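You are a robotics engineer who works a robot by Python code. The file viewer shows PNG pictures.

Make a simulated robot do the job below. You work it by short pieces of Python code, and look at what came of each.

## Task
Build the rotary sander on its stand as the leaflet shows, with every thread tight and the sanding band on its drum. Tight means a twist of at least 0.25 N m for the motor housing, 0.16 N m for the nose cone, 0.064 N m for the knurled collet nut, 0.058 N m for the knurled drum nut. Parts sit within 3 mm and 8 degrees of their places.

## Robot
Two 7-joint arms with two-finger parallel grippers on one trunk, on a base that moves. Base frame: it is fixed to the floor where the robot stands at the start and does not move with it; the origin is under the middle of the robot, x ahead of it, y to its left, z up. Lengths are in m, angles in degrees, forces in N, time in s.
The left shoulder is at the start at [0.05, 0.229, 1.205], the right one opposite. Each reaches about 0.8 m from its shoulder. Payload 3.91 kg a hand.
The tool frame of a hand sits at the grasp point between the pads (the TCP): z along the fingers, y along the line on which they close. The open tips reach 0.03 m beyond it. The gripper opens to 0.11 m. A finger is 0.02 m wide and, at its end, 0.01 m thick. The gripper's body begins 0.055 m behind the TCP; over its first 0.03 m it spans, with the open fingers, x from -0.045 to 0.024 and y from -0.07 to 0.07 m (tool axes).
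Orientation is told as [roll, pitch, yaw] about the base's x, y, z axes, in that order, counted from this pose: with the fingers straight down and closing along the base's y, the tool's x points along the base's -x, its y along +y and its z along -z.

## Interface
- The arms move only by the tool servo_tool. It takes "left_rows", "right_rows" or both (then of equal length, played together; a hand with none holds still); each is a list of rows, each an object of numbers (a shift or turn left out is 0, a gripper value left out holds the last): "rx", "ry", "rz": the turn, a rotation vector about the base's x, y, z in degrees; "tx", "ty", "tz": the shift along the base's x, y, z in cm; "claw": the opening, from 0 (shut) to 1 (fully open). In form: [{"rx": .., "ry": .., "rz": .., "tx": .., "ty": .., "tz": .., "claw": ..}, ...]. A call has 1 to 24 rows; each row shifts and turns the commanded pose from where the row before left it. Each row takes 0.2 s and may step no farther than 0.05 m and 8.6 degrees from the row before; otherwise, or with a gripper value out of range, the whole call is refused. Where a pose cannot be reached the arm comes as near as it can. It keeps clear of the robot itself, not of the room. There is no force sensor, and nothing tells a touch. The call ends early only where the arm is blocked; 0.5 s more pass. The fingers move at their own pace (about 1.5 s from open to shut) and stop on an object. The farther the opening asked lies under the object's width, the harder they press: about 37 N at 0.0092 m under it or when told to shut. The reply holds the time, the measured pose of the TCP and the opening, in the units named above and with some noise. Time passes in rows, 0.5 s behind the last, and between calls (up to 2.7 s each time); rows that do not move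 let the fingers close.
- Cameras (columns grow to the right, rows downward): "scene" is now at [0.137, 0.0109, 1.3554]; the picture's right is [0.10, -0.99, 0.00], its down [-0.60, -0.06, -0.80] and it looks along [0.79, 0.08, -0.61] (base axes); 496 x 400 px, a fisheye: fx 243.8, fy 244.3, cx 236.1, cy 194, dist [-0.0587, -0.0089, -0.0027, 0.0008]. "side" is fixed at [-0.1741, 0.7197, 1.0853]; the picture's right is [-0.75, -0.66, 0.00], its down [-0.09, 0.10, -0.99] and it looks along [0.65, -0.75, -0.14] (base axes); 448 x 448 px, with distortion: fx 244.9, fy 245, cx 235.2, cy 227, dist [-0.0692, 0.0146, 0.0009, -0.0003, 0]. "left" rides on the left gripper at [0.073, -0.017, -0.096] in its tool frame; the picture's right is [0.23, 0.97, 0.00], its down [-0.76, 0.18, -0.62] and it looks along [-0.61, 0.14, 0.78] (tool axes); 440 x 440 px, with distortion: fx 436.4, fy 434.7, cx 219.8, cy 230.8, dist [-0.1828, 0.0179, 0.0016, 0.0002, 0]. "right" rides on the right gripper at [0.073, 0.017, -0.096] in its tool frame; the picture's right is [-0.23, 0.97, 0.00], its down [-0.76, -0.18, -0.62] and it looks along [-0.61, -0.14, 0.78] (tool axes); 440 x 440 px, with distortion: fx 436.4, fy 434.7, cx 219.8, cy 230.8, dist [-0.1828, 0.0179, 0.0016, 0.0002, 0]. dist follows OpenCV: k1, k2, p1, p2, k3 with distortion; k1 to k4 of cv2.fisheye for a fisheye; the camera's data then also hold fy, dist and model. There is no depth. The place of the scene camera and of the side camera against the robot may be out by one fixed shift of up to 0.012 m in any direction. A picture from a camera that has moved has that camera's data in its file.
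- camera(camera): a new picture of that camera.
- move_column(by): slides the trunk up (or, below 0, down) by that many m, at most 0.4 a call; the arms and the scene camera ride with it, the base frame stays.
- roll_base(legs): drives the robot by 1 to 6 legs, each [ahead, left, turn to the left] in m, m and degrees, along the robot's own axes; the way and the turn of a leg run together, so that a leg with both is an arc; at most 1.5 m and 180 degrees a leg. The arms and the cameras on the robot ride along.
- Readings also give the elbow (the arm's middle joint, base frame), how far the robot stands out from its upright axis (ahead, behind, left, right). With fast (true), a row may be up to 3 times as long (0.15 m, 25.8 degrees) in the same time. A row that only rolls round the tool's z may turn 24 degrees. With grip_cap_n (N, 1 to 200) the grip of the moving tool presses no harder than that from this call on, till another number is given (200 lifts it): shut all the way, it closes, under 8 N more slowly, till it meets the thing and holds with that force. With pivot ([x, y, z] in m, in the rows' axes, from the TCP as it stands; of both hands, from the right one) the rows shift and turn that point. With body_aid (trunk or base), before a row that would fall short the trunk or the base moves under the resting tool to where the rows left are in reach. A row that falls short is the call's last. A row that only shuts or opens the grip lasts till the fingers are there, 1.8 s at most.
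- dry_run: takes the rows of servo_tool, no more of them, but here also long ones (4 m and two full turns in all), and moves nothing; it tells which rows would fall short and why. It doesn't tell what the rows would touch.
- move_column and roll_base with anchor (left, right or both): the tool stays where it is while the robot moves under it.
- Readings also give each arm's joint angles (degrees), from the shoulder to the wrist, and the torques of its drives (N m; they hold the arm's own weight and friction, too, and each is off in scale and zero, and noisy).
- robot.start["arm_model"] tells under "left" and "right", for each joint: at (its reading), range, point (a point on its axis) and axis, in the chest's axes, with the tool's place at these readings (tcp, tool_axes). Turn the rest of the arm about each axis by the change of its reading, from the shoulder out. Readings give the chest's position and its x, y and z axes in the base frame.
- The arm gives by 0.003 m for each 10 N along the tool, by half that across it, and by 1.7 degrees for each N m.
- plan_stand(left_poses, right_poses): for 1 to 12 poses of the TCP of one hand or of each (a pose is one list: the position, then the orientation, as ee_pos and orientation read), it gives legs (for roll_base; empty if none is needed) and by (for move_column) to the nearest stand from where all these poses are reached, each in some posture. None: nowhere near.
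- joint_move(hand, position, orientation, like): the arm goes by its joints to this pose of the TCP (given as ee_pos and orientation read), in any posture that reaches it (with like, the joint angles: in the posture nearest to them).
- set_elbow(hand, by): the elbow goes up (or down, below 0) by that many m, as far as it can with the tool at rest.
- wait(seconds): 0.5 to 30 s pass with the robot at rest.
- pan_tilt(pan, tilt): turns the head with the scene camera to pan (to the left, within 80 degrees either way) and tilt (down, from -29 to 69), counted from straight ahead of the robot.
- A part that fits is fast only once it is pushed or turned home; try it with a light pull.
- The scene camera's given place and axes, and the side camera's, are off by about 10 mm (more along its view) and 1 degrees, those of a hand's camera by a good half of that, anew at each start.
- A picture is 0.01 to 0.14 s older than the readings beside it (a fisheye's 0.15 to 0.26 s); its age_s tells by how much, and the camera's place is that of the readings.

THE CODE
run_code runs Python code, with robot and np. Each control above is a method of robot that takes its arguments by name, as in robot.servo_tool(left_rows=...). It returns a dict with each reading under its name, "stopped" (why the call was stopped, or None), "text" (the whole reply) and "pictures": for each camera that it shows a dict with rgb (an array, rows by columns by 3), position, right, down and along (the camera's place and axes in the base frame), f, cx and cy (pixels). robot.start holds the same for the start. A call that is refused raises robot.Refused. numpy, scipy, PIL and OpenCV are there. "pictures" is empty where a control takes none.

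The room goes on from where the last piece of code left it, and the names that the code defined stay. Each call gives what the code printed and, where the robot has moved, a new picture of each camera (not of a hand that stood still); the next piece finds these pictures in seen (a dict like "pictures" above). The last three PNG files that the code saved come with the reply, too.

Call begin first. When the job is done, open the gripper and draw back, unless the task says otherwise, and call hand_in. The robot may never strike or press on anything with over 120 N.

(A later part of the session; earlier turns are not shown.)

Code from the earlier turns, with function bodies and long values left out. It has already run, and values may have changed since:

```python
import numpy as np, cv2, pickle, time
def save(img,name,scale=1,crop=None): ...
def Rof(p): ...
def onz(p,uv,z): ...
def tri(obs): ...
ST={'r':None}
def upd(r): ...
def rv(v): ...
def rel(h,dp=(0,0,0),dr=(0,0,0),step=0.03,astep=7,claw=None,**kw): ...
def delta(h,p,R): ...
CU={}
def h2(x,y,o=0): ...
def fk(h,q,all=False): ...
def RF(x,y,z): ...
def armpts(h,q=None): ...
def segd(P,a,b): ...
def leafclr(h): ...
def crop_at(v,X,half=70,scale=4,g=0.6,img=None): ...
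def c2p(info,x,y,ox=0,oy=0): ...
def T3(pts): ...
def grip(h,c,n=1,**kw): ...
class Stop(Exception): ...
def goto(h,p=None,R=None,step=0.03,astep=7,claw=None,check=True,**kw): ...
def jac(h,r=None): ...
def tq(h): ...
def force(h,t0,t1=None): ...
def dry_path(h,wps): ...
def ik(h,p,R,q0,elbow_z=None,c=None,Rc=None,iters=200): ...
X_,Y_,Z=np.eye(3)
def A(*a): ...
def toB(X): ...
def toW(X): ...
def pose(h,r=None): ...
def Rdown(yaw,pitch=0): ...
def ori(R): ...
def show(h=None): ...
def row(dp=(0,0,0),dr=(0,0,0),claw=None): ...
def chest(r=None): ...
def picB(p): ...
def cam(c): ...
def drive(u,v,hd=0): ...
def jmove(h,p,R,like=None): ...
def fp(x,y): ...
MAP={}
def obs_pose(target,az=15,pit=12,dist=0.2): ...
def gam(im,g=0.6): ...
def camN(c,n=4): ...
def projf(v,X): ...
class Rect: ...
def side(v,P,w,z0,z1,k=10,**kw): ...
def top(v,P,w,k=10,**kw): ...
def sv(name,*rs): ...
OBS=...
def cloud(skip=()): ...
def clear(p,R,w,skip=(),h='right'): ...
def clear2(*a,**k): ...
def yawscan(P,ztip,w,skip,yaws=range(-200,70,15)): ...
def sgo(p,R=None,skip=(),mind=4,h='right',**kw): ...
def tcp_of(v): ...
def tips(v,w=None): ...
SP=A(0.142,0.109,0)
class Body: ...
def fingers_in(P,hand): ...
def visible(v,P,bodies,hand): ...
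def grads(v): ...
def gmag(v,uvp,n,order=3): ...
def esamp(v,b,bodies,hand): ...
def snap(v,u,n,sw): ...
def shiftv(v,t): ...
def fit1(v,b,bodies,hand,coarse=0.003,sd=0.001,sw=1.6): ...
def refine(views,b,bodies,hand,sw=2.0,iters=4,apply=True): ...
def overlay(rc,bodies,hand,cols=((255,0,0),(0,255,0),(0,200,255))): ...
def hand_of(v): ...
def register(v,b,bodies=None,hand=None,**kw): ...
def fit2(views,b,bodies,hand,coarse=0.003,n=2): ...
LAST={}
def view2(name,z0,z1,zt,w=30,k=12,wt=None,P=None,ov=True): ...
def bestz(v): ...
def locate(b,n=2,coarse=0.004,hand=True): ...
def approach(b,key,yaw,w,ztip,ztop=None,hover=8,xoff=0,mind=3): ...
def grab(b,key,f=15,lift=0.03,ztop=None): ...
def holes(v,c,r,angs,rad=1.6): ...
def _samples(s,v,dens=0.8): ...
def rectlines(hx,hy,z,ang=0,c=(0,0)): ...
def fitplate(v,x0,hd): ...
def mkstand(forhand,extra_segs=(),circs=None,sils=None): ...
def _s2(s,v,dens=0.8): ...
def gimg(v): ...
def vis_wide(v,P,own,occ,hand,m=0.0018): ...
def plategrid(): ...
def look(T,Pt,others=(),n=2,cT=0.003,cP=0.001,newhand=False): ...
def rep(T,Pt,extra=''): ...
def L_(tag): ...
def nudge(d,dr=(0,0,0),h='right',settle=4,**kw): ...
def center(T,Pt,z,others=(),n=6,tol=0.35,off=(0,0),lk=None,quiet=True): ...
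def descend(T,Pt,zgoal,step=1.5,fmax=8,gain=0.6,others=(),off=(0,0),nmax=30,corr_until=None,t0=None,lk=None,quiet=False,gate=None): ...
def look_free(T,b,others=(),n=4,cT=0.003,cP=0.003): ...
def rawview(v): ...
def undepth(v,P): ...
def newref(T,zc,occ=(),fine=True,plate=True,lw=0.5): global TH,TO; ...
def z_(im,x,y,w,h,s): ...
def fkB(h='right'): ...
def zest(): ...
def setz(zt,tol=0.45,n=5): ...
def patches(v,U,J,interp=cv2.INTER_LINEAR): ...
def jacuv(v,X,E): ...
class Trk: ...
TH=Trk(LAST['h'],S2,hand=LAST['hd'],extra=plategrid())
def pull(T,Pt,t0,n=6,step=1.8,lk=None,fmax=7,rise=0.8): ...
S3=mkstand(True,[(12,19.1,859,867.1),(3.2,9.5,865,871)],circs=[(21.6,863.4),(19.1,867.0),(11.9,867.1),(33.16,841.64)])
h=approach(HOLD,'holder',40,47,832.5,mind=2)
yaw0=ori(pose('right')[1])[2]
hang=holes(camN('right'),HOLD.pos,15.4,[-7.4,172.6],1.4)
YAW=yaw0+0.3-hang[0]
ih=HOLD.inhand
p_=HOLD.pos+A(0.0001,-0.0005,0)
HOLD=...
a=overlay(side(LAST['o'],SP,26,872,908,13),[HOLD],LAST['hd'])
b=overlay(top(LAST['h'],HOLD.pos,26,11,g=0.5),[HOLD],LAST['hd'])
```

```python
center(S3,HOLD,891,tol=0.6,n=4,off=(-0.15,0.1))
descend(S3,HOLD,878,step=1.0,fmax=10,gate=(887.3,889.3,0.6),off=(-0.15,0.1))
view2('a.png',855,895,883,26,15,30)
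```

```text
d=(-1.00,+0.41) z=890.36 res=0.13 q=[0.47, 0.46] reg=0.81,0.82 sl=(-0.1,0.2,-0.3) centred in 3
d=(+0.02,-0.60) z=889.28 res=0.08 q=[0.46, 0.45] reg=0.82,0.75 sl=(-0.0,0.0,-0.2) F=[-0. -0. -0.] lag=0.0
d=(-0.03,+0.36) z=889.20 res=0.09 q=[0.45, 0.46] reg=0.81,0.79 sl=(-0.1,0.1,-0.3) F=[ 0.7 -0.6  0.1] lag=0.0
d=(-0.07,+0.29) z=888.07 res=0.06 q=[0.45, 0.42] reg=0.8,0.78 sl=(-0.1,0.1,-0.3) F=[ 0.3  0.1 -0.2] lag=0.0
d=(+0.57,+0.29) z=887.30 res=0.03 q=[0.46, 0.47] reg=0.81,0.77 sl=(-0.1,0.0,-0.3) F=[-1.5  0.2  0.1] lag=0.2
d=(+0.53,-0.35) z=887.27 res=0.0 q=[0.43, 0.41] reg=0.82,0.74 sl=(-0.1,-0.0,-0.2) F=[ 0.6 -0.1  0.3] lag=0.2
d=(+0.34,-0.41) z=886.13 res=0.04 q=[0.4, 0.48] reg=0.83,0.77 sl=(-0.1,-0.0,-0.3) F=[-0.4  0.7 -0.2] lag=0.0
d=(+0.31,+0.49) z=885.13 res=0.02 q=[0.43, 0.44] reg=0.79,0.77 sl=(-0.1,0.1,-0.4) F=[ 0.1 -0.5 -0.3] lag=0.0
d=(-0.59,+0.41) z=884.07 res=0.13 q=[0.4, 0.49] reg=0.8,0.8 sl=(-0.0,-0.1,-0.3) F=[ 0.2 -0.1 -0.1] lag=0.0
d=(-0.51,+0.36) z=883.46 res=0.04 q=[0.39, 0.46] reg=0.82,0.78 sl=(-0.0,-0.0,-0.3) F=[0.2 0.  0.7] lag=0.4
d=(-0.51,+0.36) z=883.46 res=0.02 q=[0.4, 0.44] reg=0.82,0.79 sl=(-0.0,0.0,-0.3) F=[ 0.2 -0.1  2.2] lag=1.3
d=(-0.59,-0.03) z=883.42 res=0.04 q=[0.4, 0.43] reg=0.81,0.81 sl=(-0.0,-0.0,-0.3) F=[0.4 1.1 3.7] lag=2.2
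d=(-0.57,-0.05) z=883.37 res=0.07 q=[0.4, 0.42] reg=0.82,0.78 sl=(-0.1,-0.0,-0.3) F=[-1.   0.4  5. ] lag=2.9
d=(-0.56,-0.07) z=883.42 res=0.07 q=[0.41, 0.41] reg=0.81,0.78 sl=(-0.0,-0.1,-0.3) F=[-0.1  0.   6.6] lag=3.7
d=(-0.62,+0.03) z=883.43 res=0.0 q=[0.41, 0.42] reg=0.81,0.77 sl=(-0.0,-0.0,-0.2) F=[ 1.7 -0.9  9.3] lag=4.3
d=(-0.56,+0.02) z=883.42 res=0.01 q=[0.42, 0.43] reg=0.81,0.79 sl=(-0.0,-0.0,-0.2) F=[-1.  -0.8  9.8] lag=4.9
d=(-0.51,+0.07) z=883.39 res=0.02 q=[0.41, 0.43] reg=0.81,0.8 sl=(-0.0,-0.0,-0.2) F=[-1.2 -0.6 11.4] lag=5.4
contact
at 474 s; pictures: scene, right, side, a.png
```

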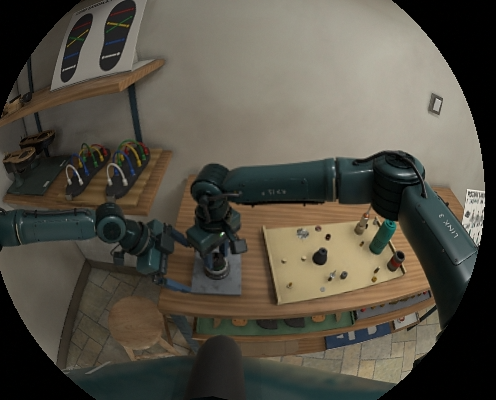

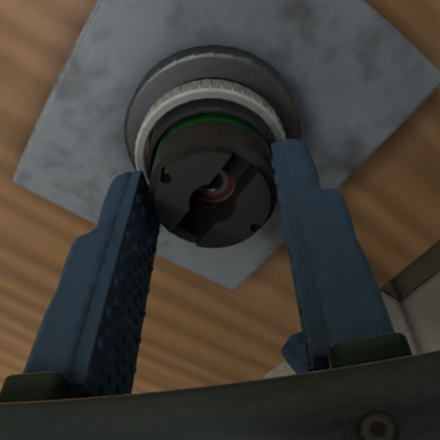

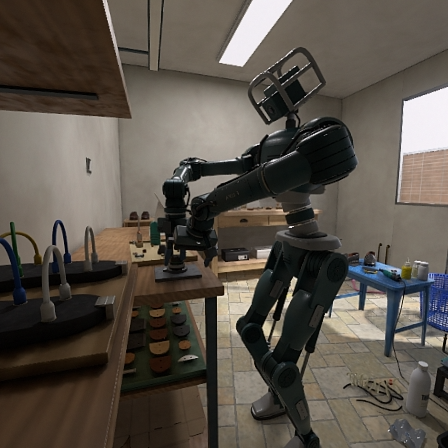

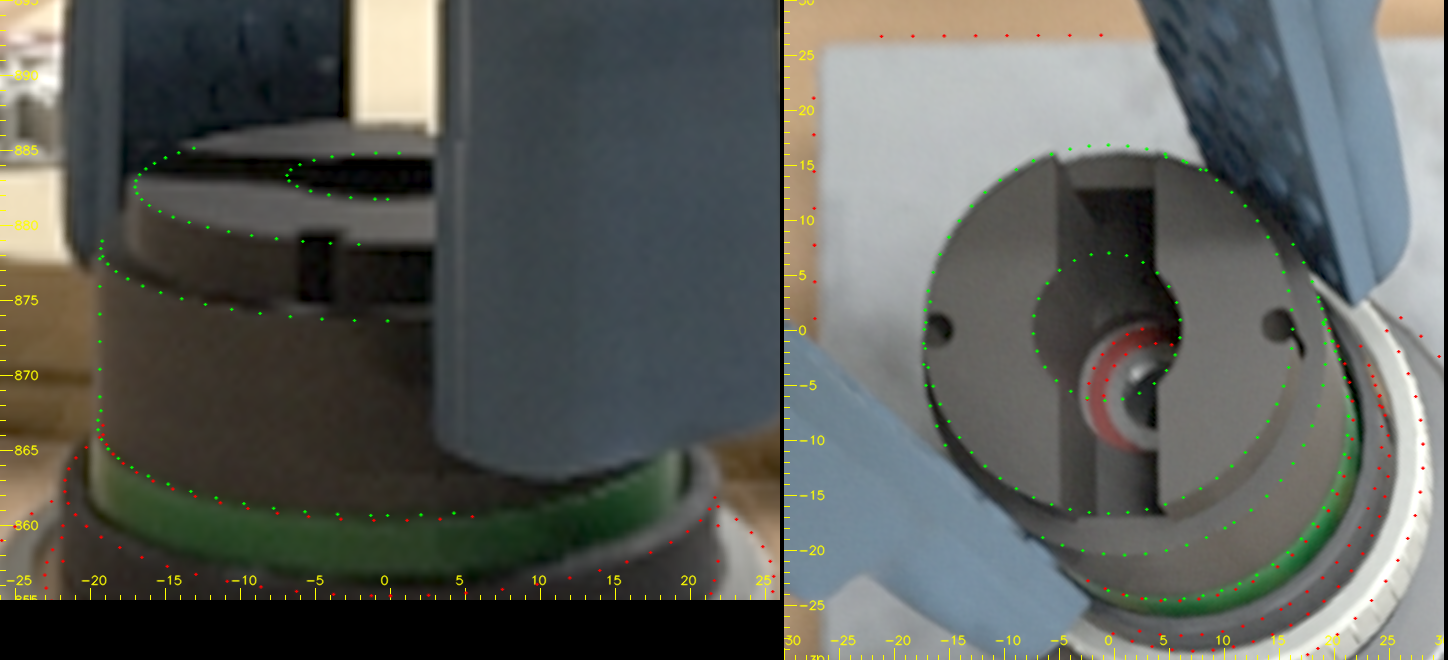

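```python
nudge(Z*0.0048);grip('right',0.47);rel('right',Z*0.025,step=0.005);nudge(Z*0)
look_free(S3,HOLD,cP=0.001);HOLDP=HOLD.pos.copy()
h1=LAST['h'];oo=LAST['o']
S4=mkstand(True,[(12,19.1,859,867.1),(6.7,19,867,879.2),(6.7,16.6,879.2,883.1)],circs=[(21.6,863.4),(19.1,867.0),(33.16,841.64)]);S4.lw=0.1
S4.subs.append(((HOLDP-SP)*1000,Body('b',[],HOLD.circs,HOLD.sils)))
newref(S4,875,fine=False)
hs=[LAST['h']]
for yaw in(10,-75):
    goto('right',SP+Z*0.935,Rdown(yaw));nudge(Z*0);h=camN('right',8);h=TH.reg(shiftv(h,LAST['hb']),(),hand_of(h),coarse=0.004);print(h['reg']);hs.append(h)
sv('a.png',*[top(h,A(*HOLDP[:2],0.8831),22,14,g=0.45) for h in hs])
```

```text
d=(-0.06,+0.04) z=883.44 res=0.03 q=[0.45, 0.47] reg=0.8,0.9 sl=(0.0,0.0,0.0) 
803 636 [ 0.0016 -0.0014 -0.0011]
(array([-0.54, -0.94, -0.8 ]), 626, np.float64(0.55))
(array([ 1.09, -0.71, -0.62]), 501, np.float64(0.3))
at 485 s; pictures: scene, right, side, a.png
```

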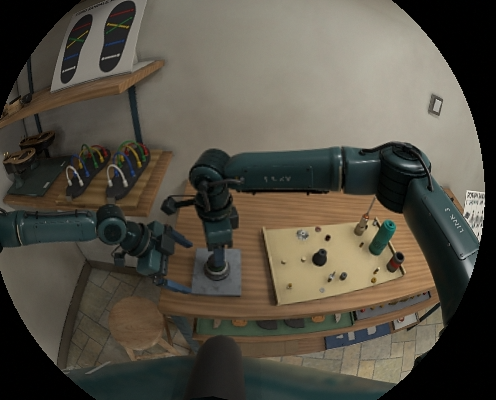

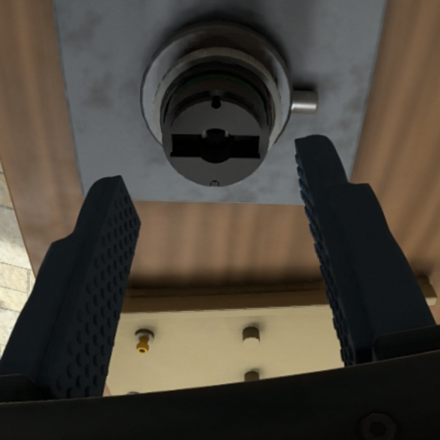

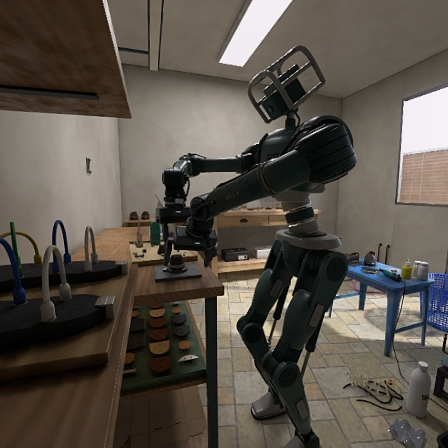

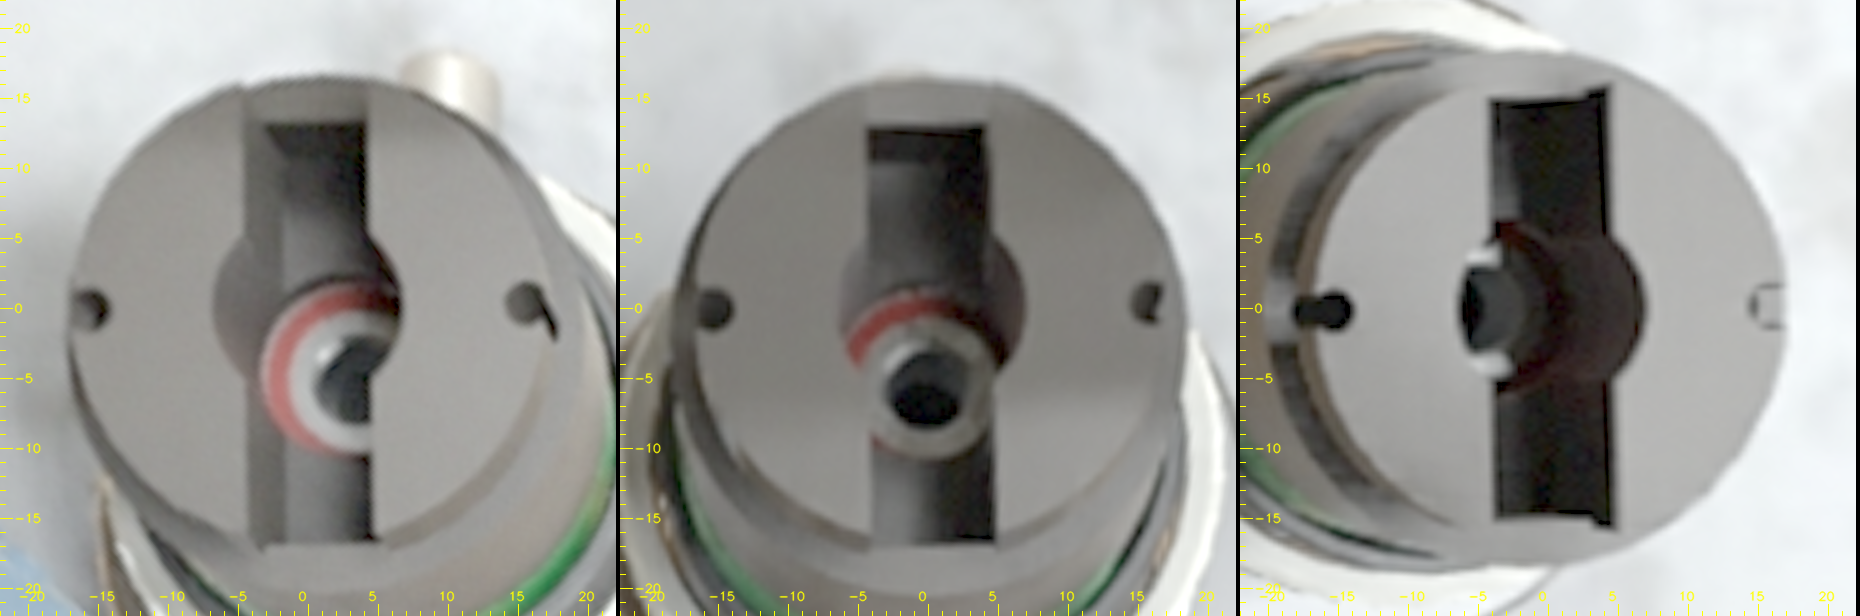

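```python
def shot(n=4):
    nudge(Z*0,settle=2);h=camN('right',n);return shiftv(h,(h['tcp'][0]-tcp_of(h)[0])/2)
goto('right',SP+Z*0.97,Rdown(-60),claw=0.3)
BV=[]
R=Rdown(-65);sgo(A(0.5,0.13,0.96),R);sgo(A(0.545,0.165,0.93),R);sgo(A(0.545,0.165,0.895),R,step=0.012);BV.append(shot())
sgo(A(0.53,0.12,0.9),R);R=Rdown(-75);sgo(A(0.572,0.086,0.89),R);BV.append(shot())
sgo(A(0.56,0.07,0.9),R);R=Rdown(-15);sgo(A(0.575,0.075,0.89),R);BV.append(shot())
sv('a.png',top(BV[0],A(0.564,0.186,0.843),22,12),top(BV[1],A(0.582,0.087,0.843),22,12),top(BV[2],A(0.582,0.087,0.843),22,12))
print([v['position'] for v in BV])
```

```text
[array([0.4754, 0.1508, 0.981 ]), array([0.5018, 0.0844, 0.9745]), array([0.5395, 0.0121, 0.974 ])]
at 498 s; pictures: scene, right, side, a.png
```

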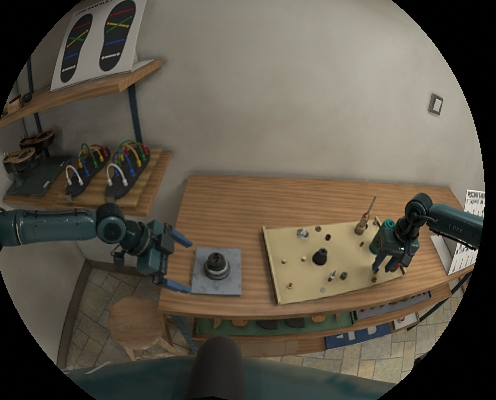

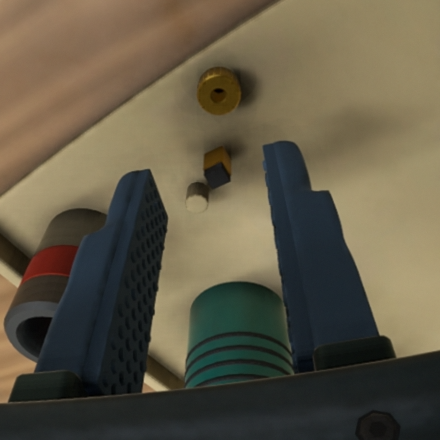

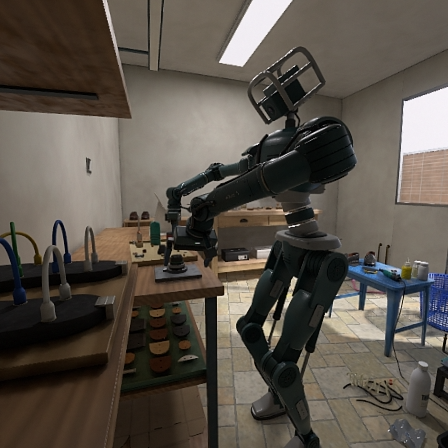

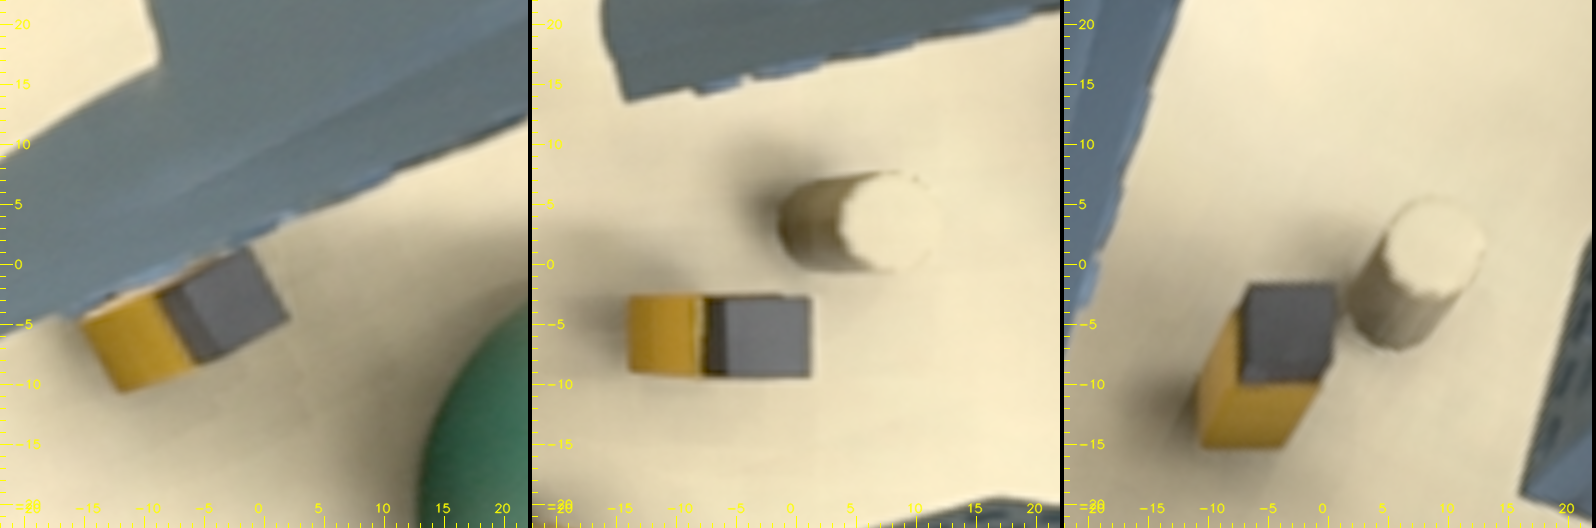

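```python
OBS['brush2']=[(.5793,.0815,.0053,.8432)];OBS['peg3']=[(.5925,.0915,.0045,.839)];OBS['brush1']=[(.5615,.1825,.0053,.8432)]
h=BV[2];print('dnut',onz(h,(219,94),0.837),'stator',onz(h,(45,330),0.877))
X=onz(h,(219,94),0.837);OBS['dnut']=[(X[0],X[1],.008,.837)]
BW=[]
for yaw in(14,-76):
    R=Rdown(yaw);sgo(A(0.574,0.074,0.895),R);sgo(A(0.5793,0.0815,0.881),R,mind=3);BW.append(shot(8));sgo(A(0.574,0.074,0.895),R)
ims=[top(v,A(0.5793,0.0815,0.8432),14,20) for v in BW]
im=CU[(0,2)]['rgb'][::-1,::-1]
sv('a.png',*ims,z_(im,185,133,40,45,12))
```

```text
dnut [0.5647 0.0573 0.837 ] stator [0.6548 0.091  0.877 ]
at 506 s; pictures: scene, right, side, a.png
```

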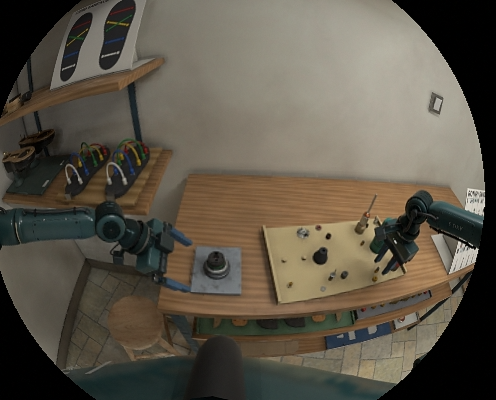

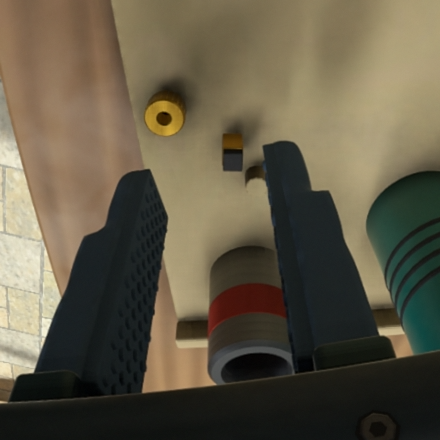

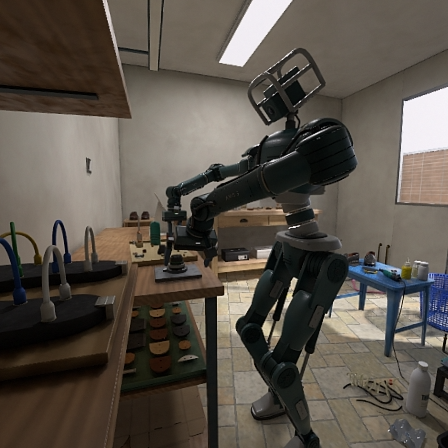

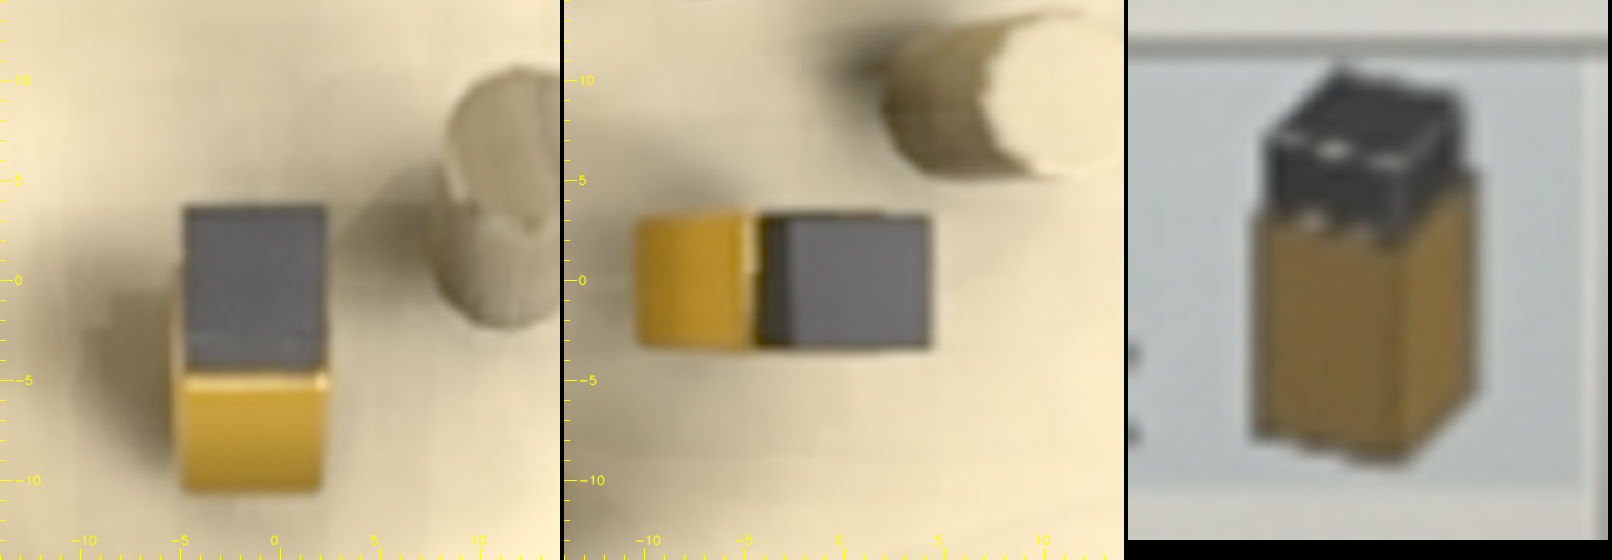

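```python
def edges1d(prof,xs):
    g=np.gradient(prof);i=g[:len(g)//2].argmin();j=len(g)//2+g[len(g)//2:].argmax();return round(xs[i],2),round(xs[j],2),'w',round(xs[j]-xs[i],2),'c',round((xs[j]+xs[i])/2,2)
r1=top(BW[0],A(0.5793-0.0013,0.0815,0.8432),14,20,grid=0);xs=np.arange(560)/20-14
for y0,y1 in((2,3),(0,1),(-2,-1),(-4,-3),(-6,-5.3),(-8,-7),(-10,-9)):
    b=r1.raw[int((14-y1)*20):int((14-y0)*20)].mean(0)[160:400]
    print('u',y0,y1,'blue',edges1d(b[:,2],xs[160:400]),'red',edges1d(b[:,0],xs[160:400]))
r2=top(BW[1],A(0.5793,0.0815,0.8432),14,20,grid=0)
for x0,x1 in((3,4),(1,2),(-1,0),(-3.5,-2.7),(-6.3,-5.5),(-8,-7),(-10,-9)):
    b=r2.raw[:,int((14+x0)*20):int((14+x1)*20)].mean(1)[180:380]
    print('v',x0,x1,'blue',edges1d(b[:,2],xs[180:380]),'red',edges1d(b[:,0],xs[180:380]))
print([v['position']-A(0.5793,0.0815,0.8432) for v in BW])
```

```text
u 2 3 blue (np.float64(-3.7), np.float64(3.65), 'w', np.float64(7.35), 'c', np.float64(-0.03)) red (np.float64(-3.75), np.float64(3.7), 'w', np.float64(7.45), 'c', np.float64(-0.03))
u 0 1 blue (np.float64(-3.75), np.float64(3.7), 'w', np.float64(7.45), 'c', np.float64(-0.03)) red (np.float64(-3.75), np.float64(3.7), 'w', np.float64(7.45), 'c', np.float64(-0.03))
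u -2 -1 blue (np.float64(-3.55), np.float64(3.7), 'w', np.float64(7.25), 'c', np.float64(0.07)) red (np.float64(-3.45), np.float64(3.7), 'w', np.float64(7.15), 'c', np.float64(0.12))
u -4 -3 blue (np.float64(-3.5), np.float64(3.7), 'w', np.float64(7.2), 'c', np.float64(0.1)) red (np.float64(-3.45), np.float64(3.65), 'w', np.float64(7.1), 'c', np.float64(0.1))
u -6 -5.3 blue (np.float64(-4.5), np.float64(3.95), 'w', np.float64(8.45), 'c', np.float64(-0.28)) red (np.float64(-0.65), np.float64(3.1), 'w', np.float64(3.75), 'c', np.float64(1.23))
u -8 -7 blue (np.float64(-3.35), np.float64(3.6), 'w', np.float64(6.95), 'c', np.float64(0.13)) red (np.float64(-5.8), np.float64(3.65), 'w', np.float64(9.45), 'c', np.float64(-1.08))
u -10 -9 blue (np.float64(-3.6), np.float64(3.55), 'w', np.float64(7.15), 'c', np.float64(-0.02)) red (np.float64(-5.75), np.float64(3.55), 'w', np.float64(9.3), 'c', np.float64(-1.1))
v 3 4 blue (np.float64(-3.3), np.float64(3.55), 'w', np.float64(6.85), 'c', np.float64(0.12)) red (np.float64(-3.3), np.float64(3.55), 'w', np.float64(6.85), 'c', np.float64(0.12))
v 1 2 blue (np.float64(-3.55), np.float64(3.8), 'w', np.float64(7.35), 'c', np.float64(0.12)) red (np.float64(-3.55), np.float64(3.55), 'w', np.float64(7.1), 'c', np.float64(0.0))
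v -1 0 blue (np.float64(-3.5), np.float64(3.8), 'w', np.float64(7.3), 'c', np.float64(0.15)) red (np.float64(-3.5), np.float64(3.55), 'w', np.float64(7.05), 'c', np.float64(0.03))
v -3.5 -2.7 blue (np.float64(-3.45), np.float64(3.55), 'w', np.float64(7.0), 'c', np.float64(0.05)) red (np.float64(-3.45), np.float64(3.55), 'w', np.float64(7.0), 'c', np.float64(0.05))
v -6.3 -5.5 blue (np.float64(-3.4), np.float64(3.8), 'w', np.float64(7.2), 'c', np.float64(0.2)) red (np.float64(-5.0), np.float64(3.8), 'w', np.float64(8.8), 'c', np.float64(-0.6))
v -8 -7 blue (np.float64(-3.35), np.float64(3.55), 'w', np.float64(6.9), 'c', np.float64(0.1)) red (np.float64(-4.9), np.float64(3.6), 'w', np.float64(8.5), 'c', np.float64(-0.65))
v -10 -9 blue (np.float64(-3.3), np.float64(3.5), 'w', np.float64(6.8), 'c', np.float64(0.1)) red (np.float64(-3.25), np.float64(3.5), 'w', np.float64(6.75), 'c', np.float64(0.12))
[array([-0.003 , -0.0713,  0.1228]), array([-0.0693,  0.0009,  0.1227])]
at 506 s; pictures: none, as the robot has not moved
```

```python
def mkbrush(pos,ang,a=7.0,b=7.0,A_=7.6,B_=7.6):
    bd=Body('brush',[(0,3.6,-14.3,0)],[],[],pos);bd.circs=np.array([[0.01,-3.]]);bd.handlines=False;bd.lw=1
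    top_=rectlines(a/2,b/2,0,ang);bot=rectlines(A_/2,B_/2,-14.3,ang);mid=rectlines(A_/2,B_/2,-3.3,ang)
    bd.lines=top_+bot+mid+[(x[0],y[0]) for x,y in zip(bot,mid)]
    Rm=rv(Z*ang)
    def inside(P,eps=0.25):
        L=((P-bd.pos)*1000)@Rm;z=L[...,2]
        return ((np.abs(L[...,0])<A_/2-eps)&(np.abs(L[...,1])<B_/2-eps)&(z>-14.2)&(z<-3.4))|((np.abs(L[...,0])<a/2-eps)&(np.abs(L[...,1])<b/2-eps)&(z>-3.5)&(z<-0.1))
    bd.inside=inside
    def samples(v,dens=0.8):
        P=[];T=[]
        for p,q in bd.lines:
            t=np.linspace(0.1,0.9,10)[:,None];P.append((p+(q-p)*t)/1000);T.append(np.tile((q-p)/np.linalg.norm(q-p),(10,1)))
        P=np.vstack(P);return P,np.vstack(T),np.full(len(P),997)
    bd.samples=samples;bd.ang=ang
    return bd
BR=mkbrush(A(0.5793,0.0815,0.8432),0)
ws={}
for yaw in(-90,0):
    sgo(A(0.577,0.079,0.89),Rdown(yaw),claw=0.16)
    h=approach(BR,'brush2',yaw,17,838.2,xoff=-3 if yaw==-90 else -4,mind=0.5)
    grip('right',0.0,grip_cap_n=8);w=[ST['r']['right_gripper_width']];upd(robot.wait(seconds=0.5));w.append(ST['r']['right_gripper_width']);ws[yaw]=w;print(yaw,w)
    hh=locate(BR,4,coarse=0.0015);ws[yaw,'im']=overlay(top(hh,BR.pos,16,16),[BR],hand_of(hh))
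    if yaw==-90: grip('right',0.16);rel('right',Z*0.02,step=0.005)
sv('a.png',ws[-90,'im'],ws[0,'im'])
```

```text
Traceback (most recent call last):
  File "code89", line 21, in <module>
    sgo(A(0.577,0.079,0.89),Rdown(yaw),claw=0.16)
    ~~~^^^^^^^^^^^^^^^^^^^^^^^^^^^^^^^^^^^^^^^^^^
  File "code49", line 9, in sgo
    if c[0]<mind: raise Stop(f'clearance {c}')
                  ^^^^^^^^^^^^^^^^^^^^^^^^^^^^
Stop: clearance (2.9, 'housing')
at 506 s; pictures: none, as the robot has not moved
```

```python
sgo(A(0.555,0.07,0.93),Rdown(-60),mind=3);grip('right',0.9)
TL=[]
for p,yaw in((A(0.54,0.13,1.03),-55),(A(0.57,0.07,1.03),-5),(A(0.5,0.21,1.04),-85)):
    sgo(p,Rdown(yaw));TL.append(shot())
save(np.hstack([gam(v['rgb'],0.8) for v in TL]),'a.png',1.5)
```

```text
at 516 s; pictures: scene, right, side, a.png
```

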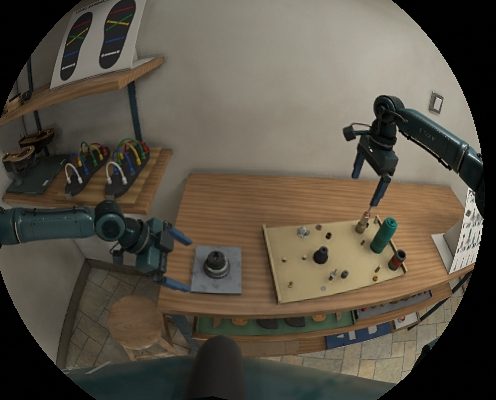

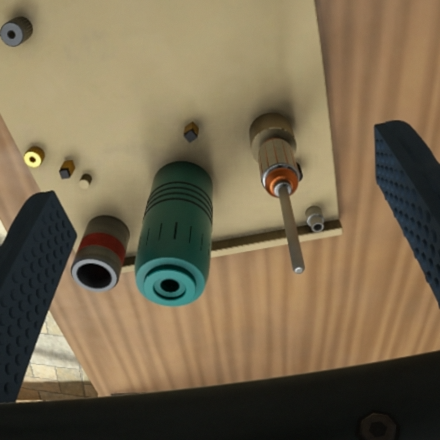

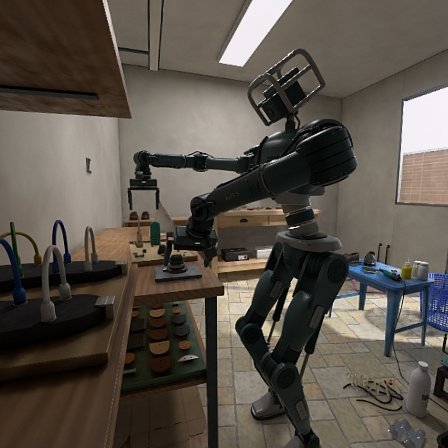

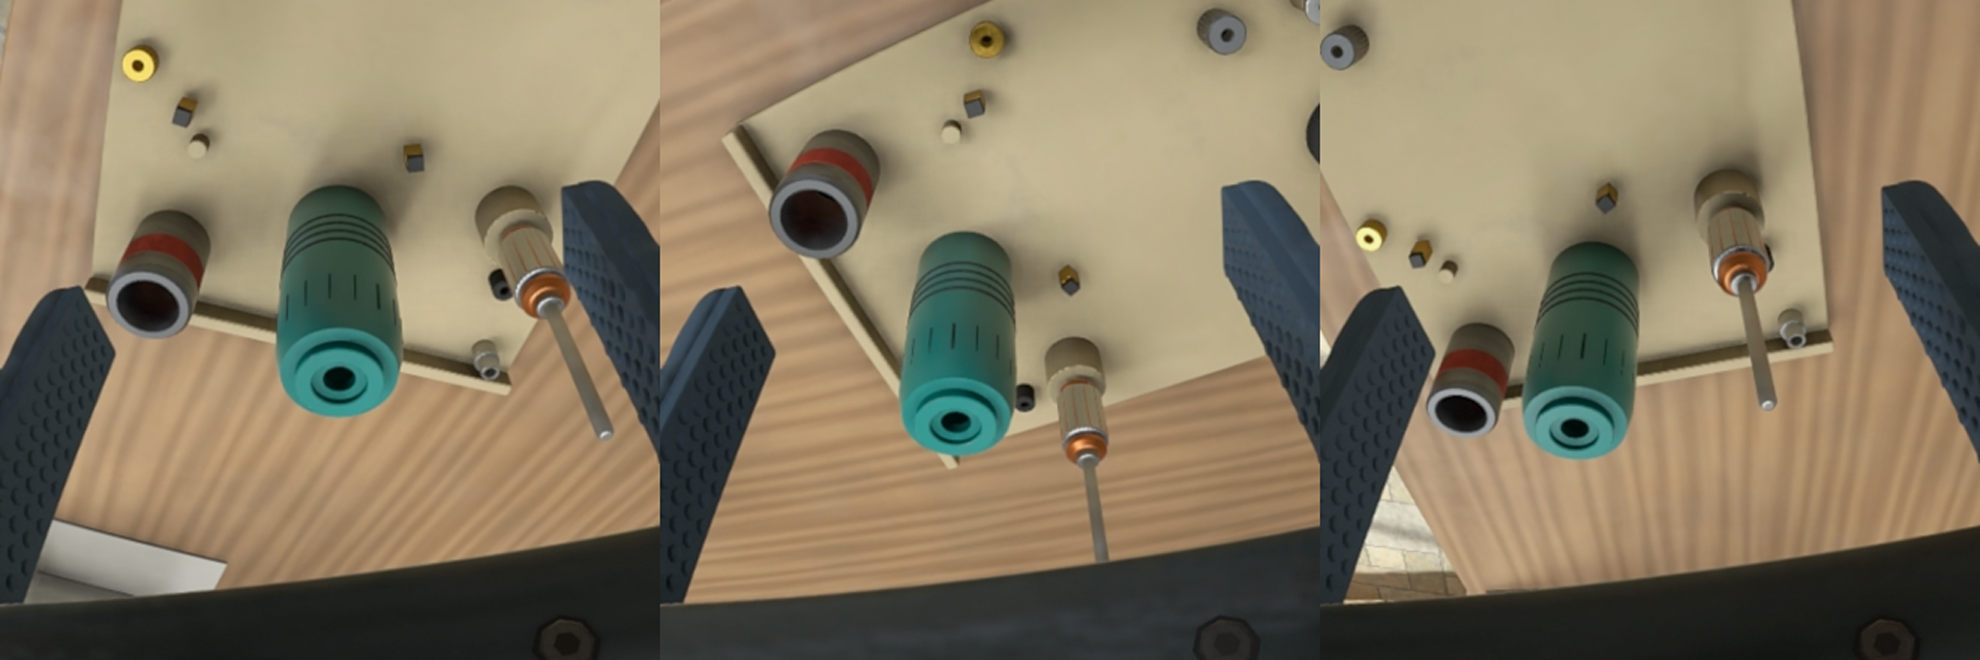

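```python
def fp2(x,y):
    i=int(x//660);return TL[i],((x-660*i+.5)/1.5-.5,(y+.5)/1.5-.5)
for k,o in {'housing':[(338,381),(955,423),(1575,431)],'shaft':[(605,434),(1768,405)],'shaftbase':[(549,309),(1088,461),(1746,283)],'stator':[(149,302),(814,216),(1462,411)],'spindle':[(490,373),(1795,340)],'drum':[(501,290),(1025,403)],'brush1':[(415,164),(1070,285),(1607,203)],'brush2':[(182,119),(976,110),(1418,260)],'dnut':[(138,66),(986,41),(1369,239)],'peg3':[(197,149),(951,133),(1447,273)],'cnut':[(1226,35),(1338,52)]}.items():
    X,e=tri([fp2(*x) for x in o]);MAP[k]=X;print(k,np.round(X*1000,1),e)
sv('a.png',side(TL[1],MAP['housing'],32,810,960,5,grid=10),side(TL[2],MAP['shaftbase'],25,810,990,5,grid=10),side(TL[0],MAP['stator'],28,810,900,5,grid=10))
```

```text
housing [612.4 166.  940.7] [[0.4, -0.2], [-0.7, 0.6], [-0.5, -0.5]]
shaft [573.5 239.  976.6] [[-0.0, 0.5], [-0.1, -0.4]]
shaftbase [573.3 239.5 907.8] [[1.2, -1.3], [-0.9, 0.3], [-0.5, 0.6]]
stator [649.3  92.4 881.9] [[-0.5, 0.2], [0.1, 0.3], [0.1, -0.4]]
spindle [649.7 268.9 851.5] [[0.1, -0.7], [0.2, 0.6]]
drum [604.8 250.2 845.4] [[-0.1, -0.3], [-0.1, 0.3]]
brush1 [562.1 182.4 842.9] [[0.0, -1.1], [-0.6, 0.7], [-0.1, 0.1]]
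brush2 [577.9  82.4 845.8] [[0.6, -1.3], [-0.7, 0.4], [-0.1, 0.6]]
dnut [565.   57.5 838.9] [[-0.3, -0.5], [-0.1, 0.3], [0.2, 0.1]]
peg3 [592.6  91.4 837.4] [[0.2, -1.2], [-0.3, 0.2], [0.2, 0.7]]
cnut [469.8  80.2 846.3] [[-0.0, 0.0], [-0.0, -0.0]]
at 516 s; pictures: a.png
```

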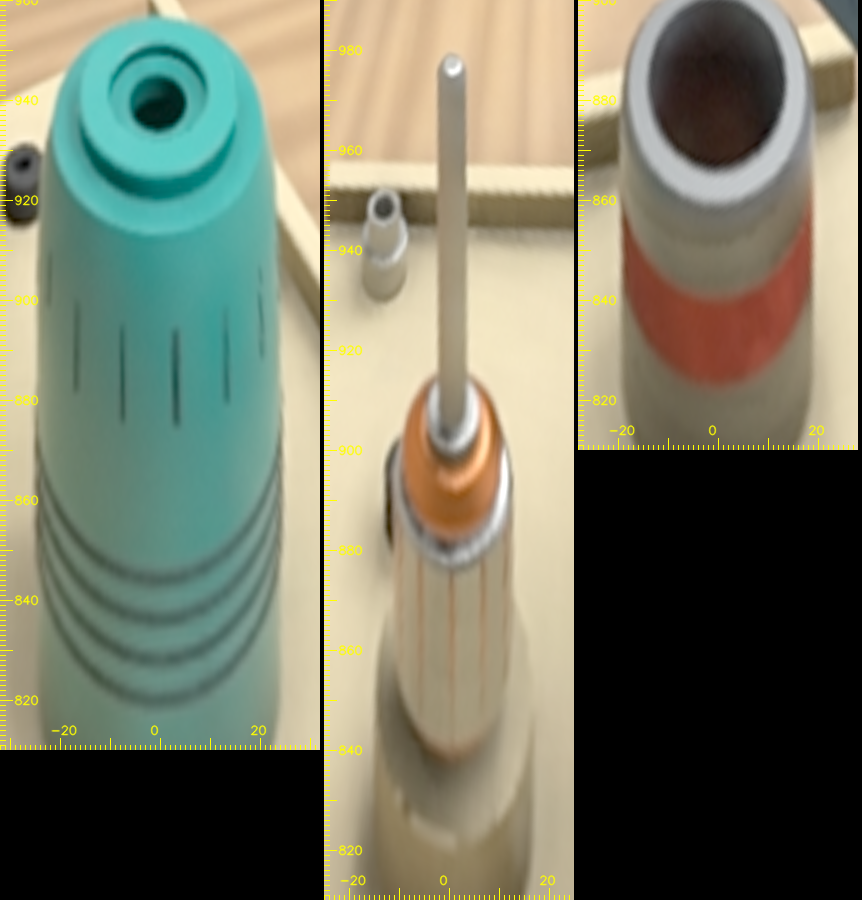

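```python
OBS['housing']=[(.6124,.166,.0245,.925),(.6124,.166,.021,.936),(.6124,.166,.016,.9415)]
OBS['rotor']=[(.5735,.2395,.016,.853),(.5735,.2395,.012,.902),(.5735,.2395,.0035,.978)];OBS['stator']=[(.6493,.0924,.0195,.882)]
OBS['spindle']=[(.6497,.2689,.006,.852)];OBS['drum']=[(.6048,.2502,.007,.845)];OBS['cnut']=[(.4698,.0802,.008,.846)];OBS['brush1']=[(.562,.1825,.0053,.8432)];OBS['fan']=[(.378,.229,.019,.841)]
def tilted(P,yaw,pit,f0=0.002):
    R=Rdown(yaw,pit);fw=-Rdown(yaw)[:,0];return P+fw*f0-R[:,2]*0.03,R
for pit in(20,25,30,35,40):
    p,R=tilted(A(.562,.1825,.8365),-62,pit);print(pit,clear2(p,R,0.02,['brush1']),clear2(p+Z*0.02,R,0.02,['brush1']))
p,R=tilted(A(.562,.1825,.8365),-62,32)
print(dry_path('right',[(p-R[:,2]*0.1+Z*0.03,R),(p,R)]))
```

```text
20 (1.0, 'housing') (6.6, 'housing')
25 (6.6, 'housing') (7.0, 'housing')
30 (6.9, 'housing') (7.3, 'housing')
35 (7.4, 'housing') (7.3, 'housing')
40 (0.0, 'cone') (7.5, 'housing')
every row is in reach
at 516 s; pictures: scene, side
```

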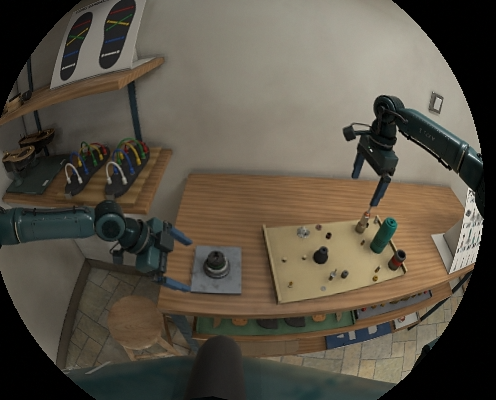

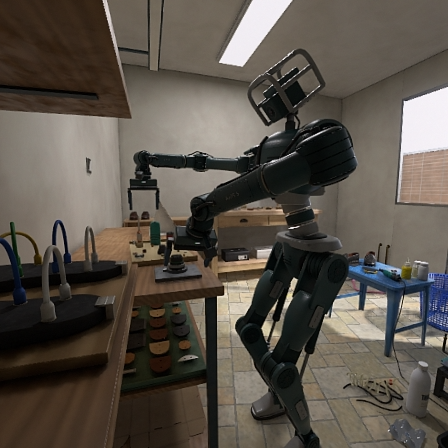

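```python
def fitang(v,pos,angs,hand,**kw):
    best=[]
    for a_ in angs:
        b=mkbrush(pos,a_,**kw);t,rms,q,H=fit1(v,b,[b],hand,coarse=0.0008,sd=0.0003);b.pos=pos+t
        P,I,u,n=esamp(v,b,[b],hand);best.append((np.sqrt(gmag(v,u,n)).mean(),a_))
    best=np.array(best);i=best[:,0].argmax();k=slice(max(0,i-2),i+3);c=np.polyfit(best[k,1],best[k,0],2);return -c[1]/2/c[0] if c[0]<0 else best[i,1]
p,R=tilted(A(.562,.1825,.8365),-62,28);print(clear2(p,R,0.02,['brush1','housing']))
sgo(A(0.5,0.15,1.0),Rdown(-62),claw=0.18)
sgo(p-R[:,2]*0.06+Z*0.03,R);sgo(p-R[:,2]*0.022,R,skip=['brush1'],step=0.012);nudge(Z*0)
BR=mkbrush(A(.562,.1825,.8432),28);h=locate(BR,6);ang=fitang(h,BR.pos,np.arange(20,37,2),hand_of(h));print(BR.pos,ang,BR.q)
BR=mkbrush(BR.pos,ang);h=locate(BR,6,coarse=0.001)
sv('a.png',overlay(top(h,BR.pos,20,16),[BR],hand_of(h)))
```

```text
(18.8, 'rotor')
[0.5629 0.1831 0.8432] 28.799580004660864 0.49
at 522 s; pictures: scene, right, side, a.png
```

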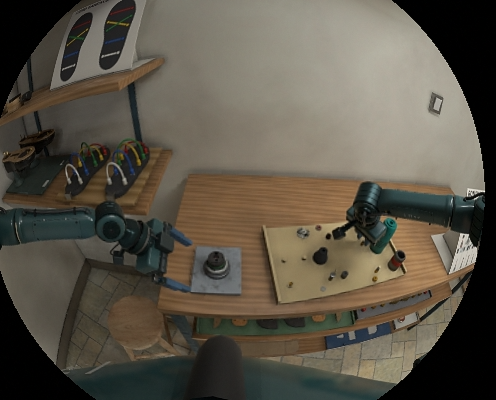

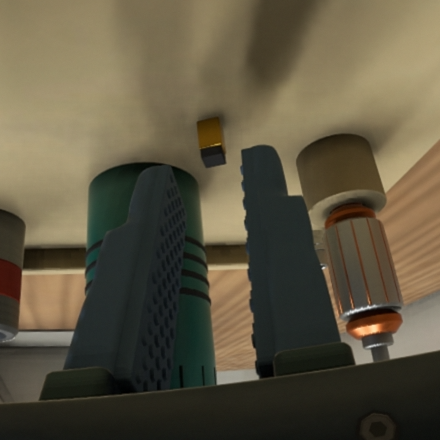

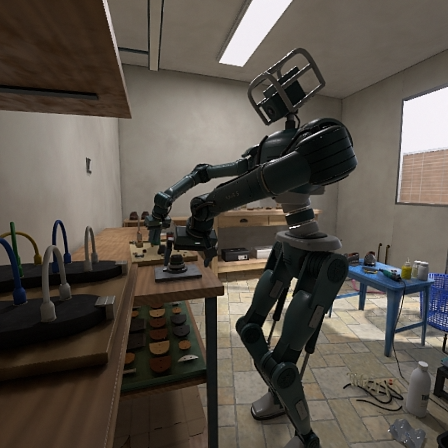

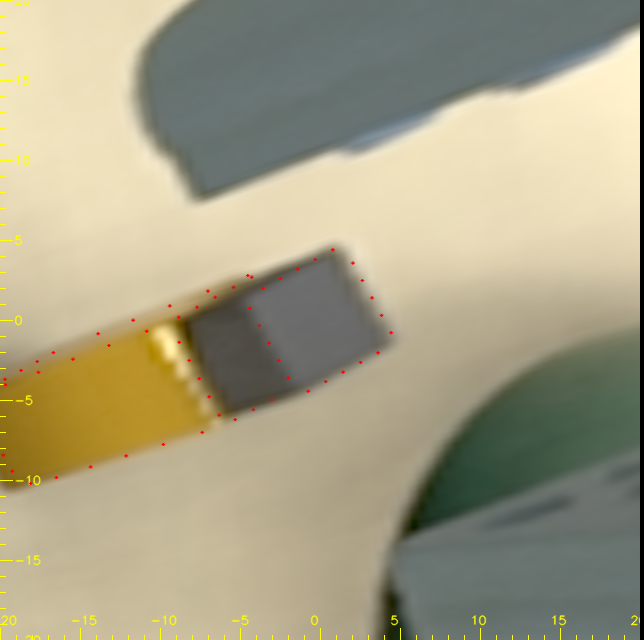

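```python
yw=ang-90
for i in range(2):
    p,R=tilted(A(*BR.pos[:2],.8365),yw,28);e=p-tcp_of(h)[0];print(np.round(e*1000,1))
    assert clear2(p,R,0.02,['brush1'])[0]>4
    nudge(e,delta('right',None,R)[1]);h=locate(BR,3,coarse=0.002)
p,R=tilted(A(*BR.pos[:2],.8365),yw,28);print(np.round((p-tcp_of(h)[0])*1000,1))
zg=zest()
grab(BR,'brush1',10,lift=0.012)
sgo(pose('right')[0]+A(-0.03,-0.025,0.012),None,step=0.015)
p,R=tilted(A(0.525,0.125,.8365),-90,28);print(clear2(p,R,0.02))
sgo(p+Z*0.02,R,step=0.015);sgo(A(p[0],p[1],zg/1000+0.004),R,step=0.005);setz(zg+0.3,tol=0.6)
h=locate(BR,3,coarse=0.0015) if False else None
show('right')
```

```text
[  9.7   4.7 -19.9]
[ 0.9  0.1 -1.8]
[ 0.4  0.4 -0.1]
width 0.0077
in tool [-1.97 -5.54 23.64] 0.14
width 0.0076
(30.8, 'cnut')
z 863.73
right [512.  126.3 862.4] [  0.1 -27.9 -89.8] w 0.0076 q [  80   46 -109   92 -117   86  -36] el [ 0.61 -0.06  1.16]
at 534 s; pictures: scene, right, side, pk.png
```

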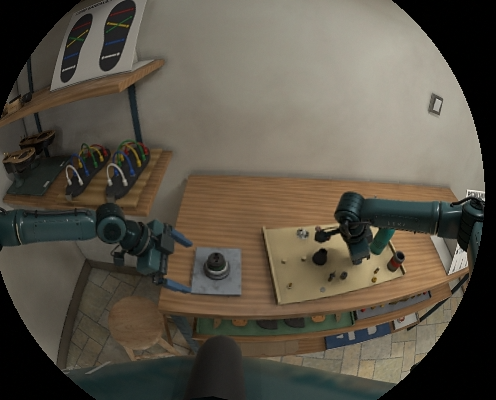

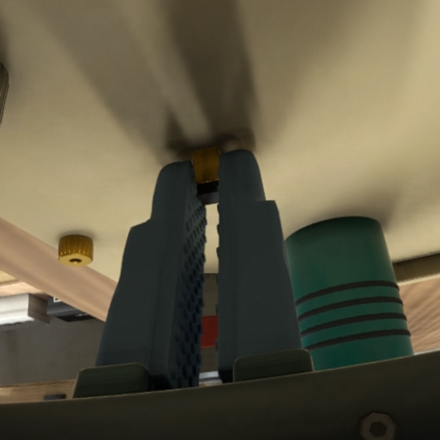

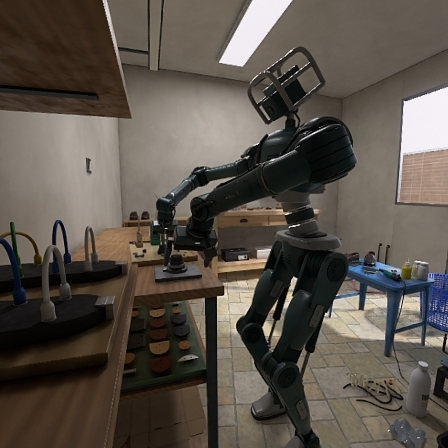

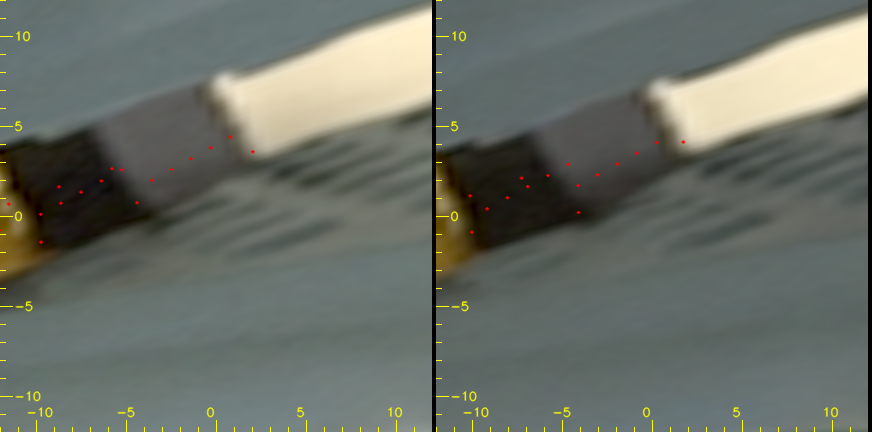

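```python
def touchdown(fmax=2.0,n=6,step=0.8):
    t0=None
    for i in range(n):
        nudge(-Z*step/1000,settle=3)
        if t0 is None: t0=tq('right');continue
        f=-force('right',t0)[2];print(round(zest(),1),round(f,1),end=' | ')
        if f>fmax: break
    print()
touchdown(1.8);nudge(Z*0.0008)
grip('right',0.2);R=pose('right')[1];rel('right',-R[:,2]*0.025,step=0.006)
BR=mkbrush(A(0.5235,0.126,.8432),0);h=locate(BR,3,coarse=0.004);print(BR.pos,BR.q);OBS['brush1']=[(BR.pos[0],BR.pos[1],.0053,.8432)]
ws={}
for yaw in(-90,0):
    sgo(A(*BR.pos[:2],0.893),Rdown(yaw),claw=0.17)
    h=approach(BR,'brush1',yaw,19,836,mind=2)
    a_=fitang(h,BR.pos,np.arange(-8,9,2),hand_of(h));ws[yaw,'im']=overlay(top(h,BR.pos,16,16),[BR],hand_of(h))
    grip('right',0.0,grip_cap_n=10);w=[ST['r']['right_gripper_width']];upd(robot.wait(seconds=0.5));w.append(ST['r']['right_gripper_width']);print(yaw,a_,w)
    grip('right',0.17);rel('right',Z*0.02,step=0.005)
sv('a.png',ws[-90,'im'],ws[0,'im'])
```

```text
862.9 1.8 | 
[0.523  0.125  0.8432] 0.5
hover [ -0.2  -2.6 -37.2] 0.45
low [ 0.2  1.3 -4.3] 0.39
low [-1.6  0.8  0.7] 0.32
low [ 0.2  0.1 -0. ] 0.37
-90 -4.061003603256969 [0.0077, 0.0077]
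hover [ -0.9   2.7 -39.3] 0.5
low [-0.7 -1.5 -0.7] 0.39
low [ 0.2  0.4 -1.5] 0.46
low [-0.2  0.8  0.6] 0.49
0 0.2639778237882808 [0.0066, 0.0066]
at 555 s; pictures: scene, right, side, a.png
```

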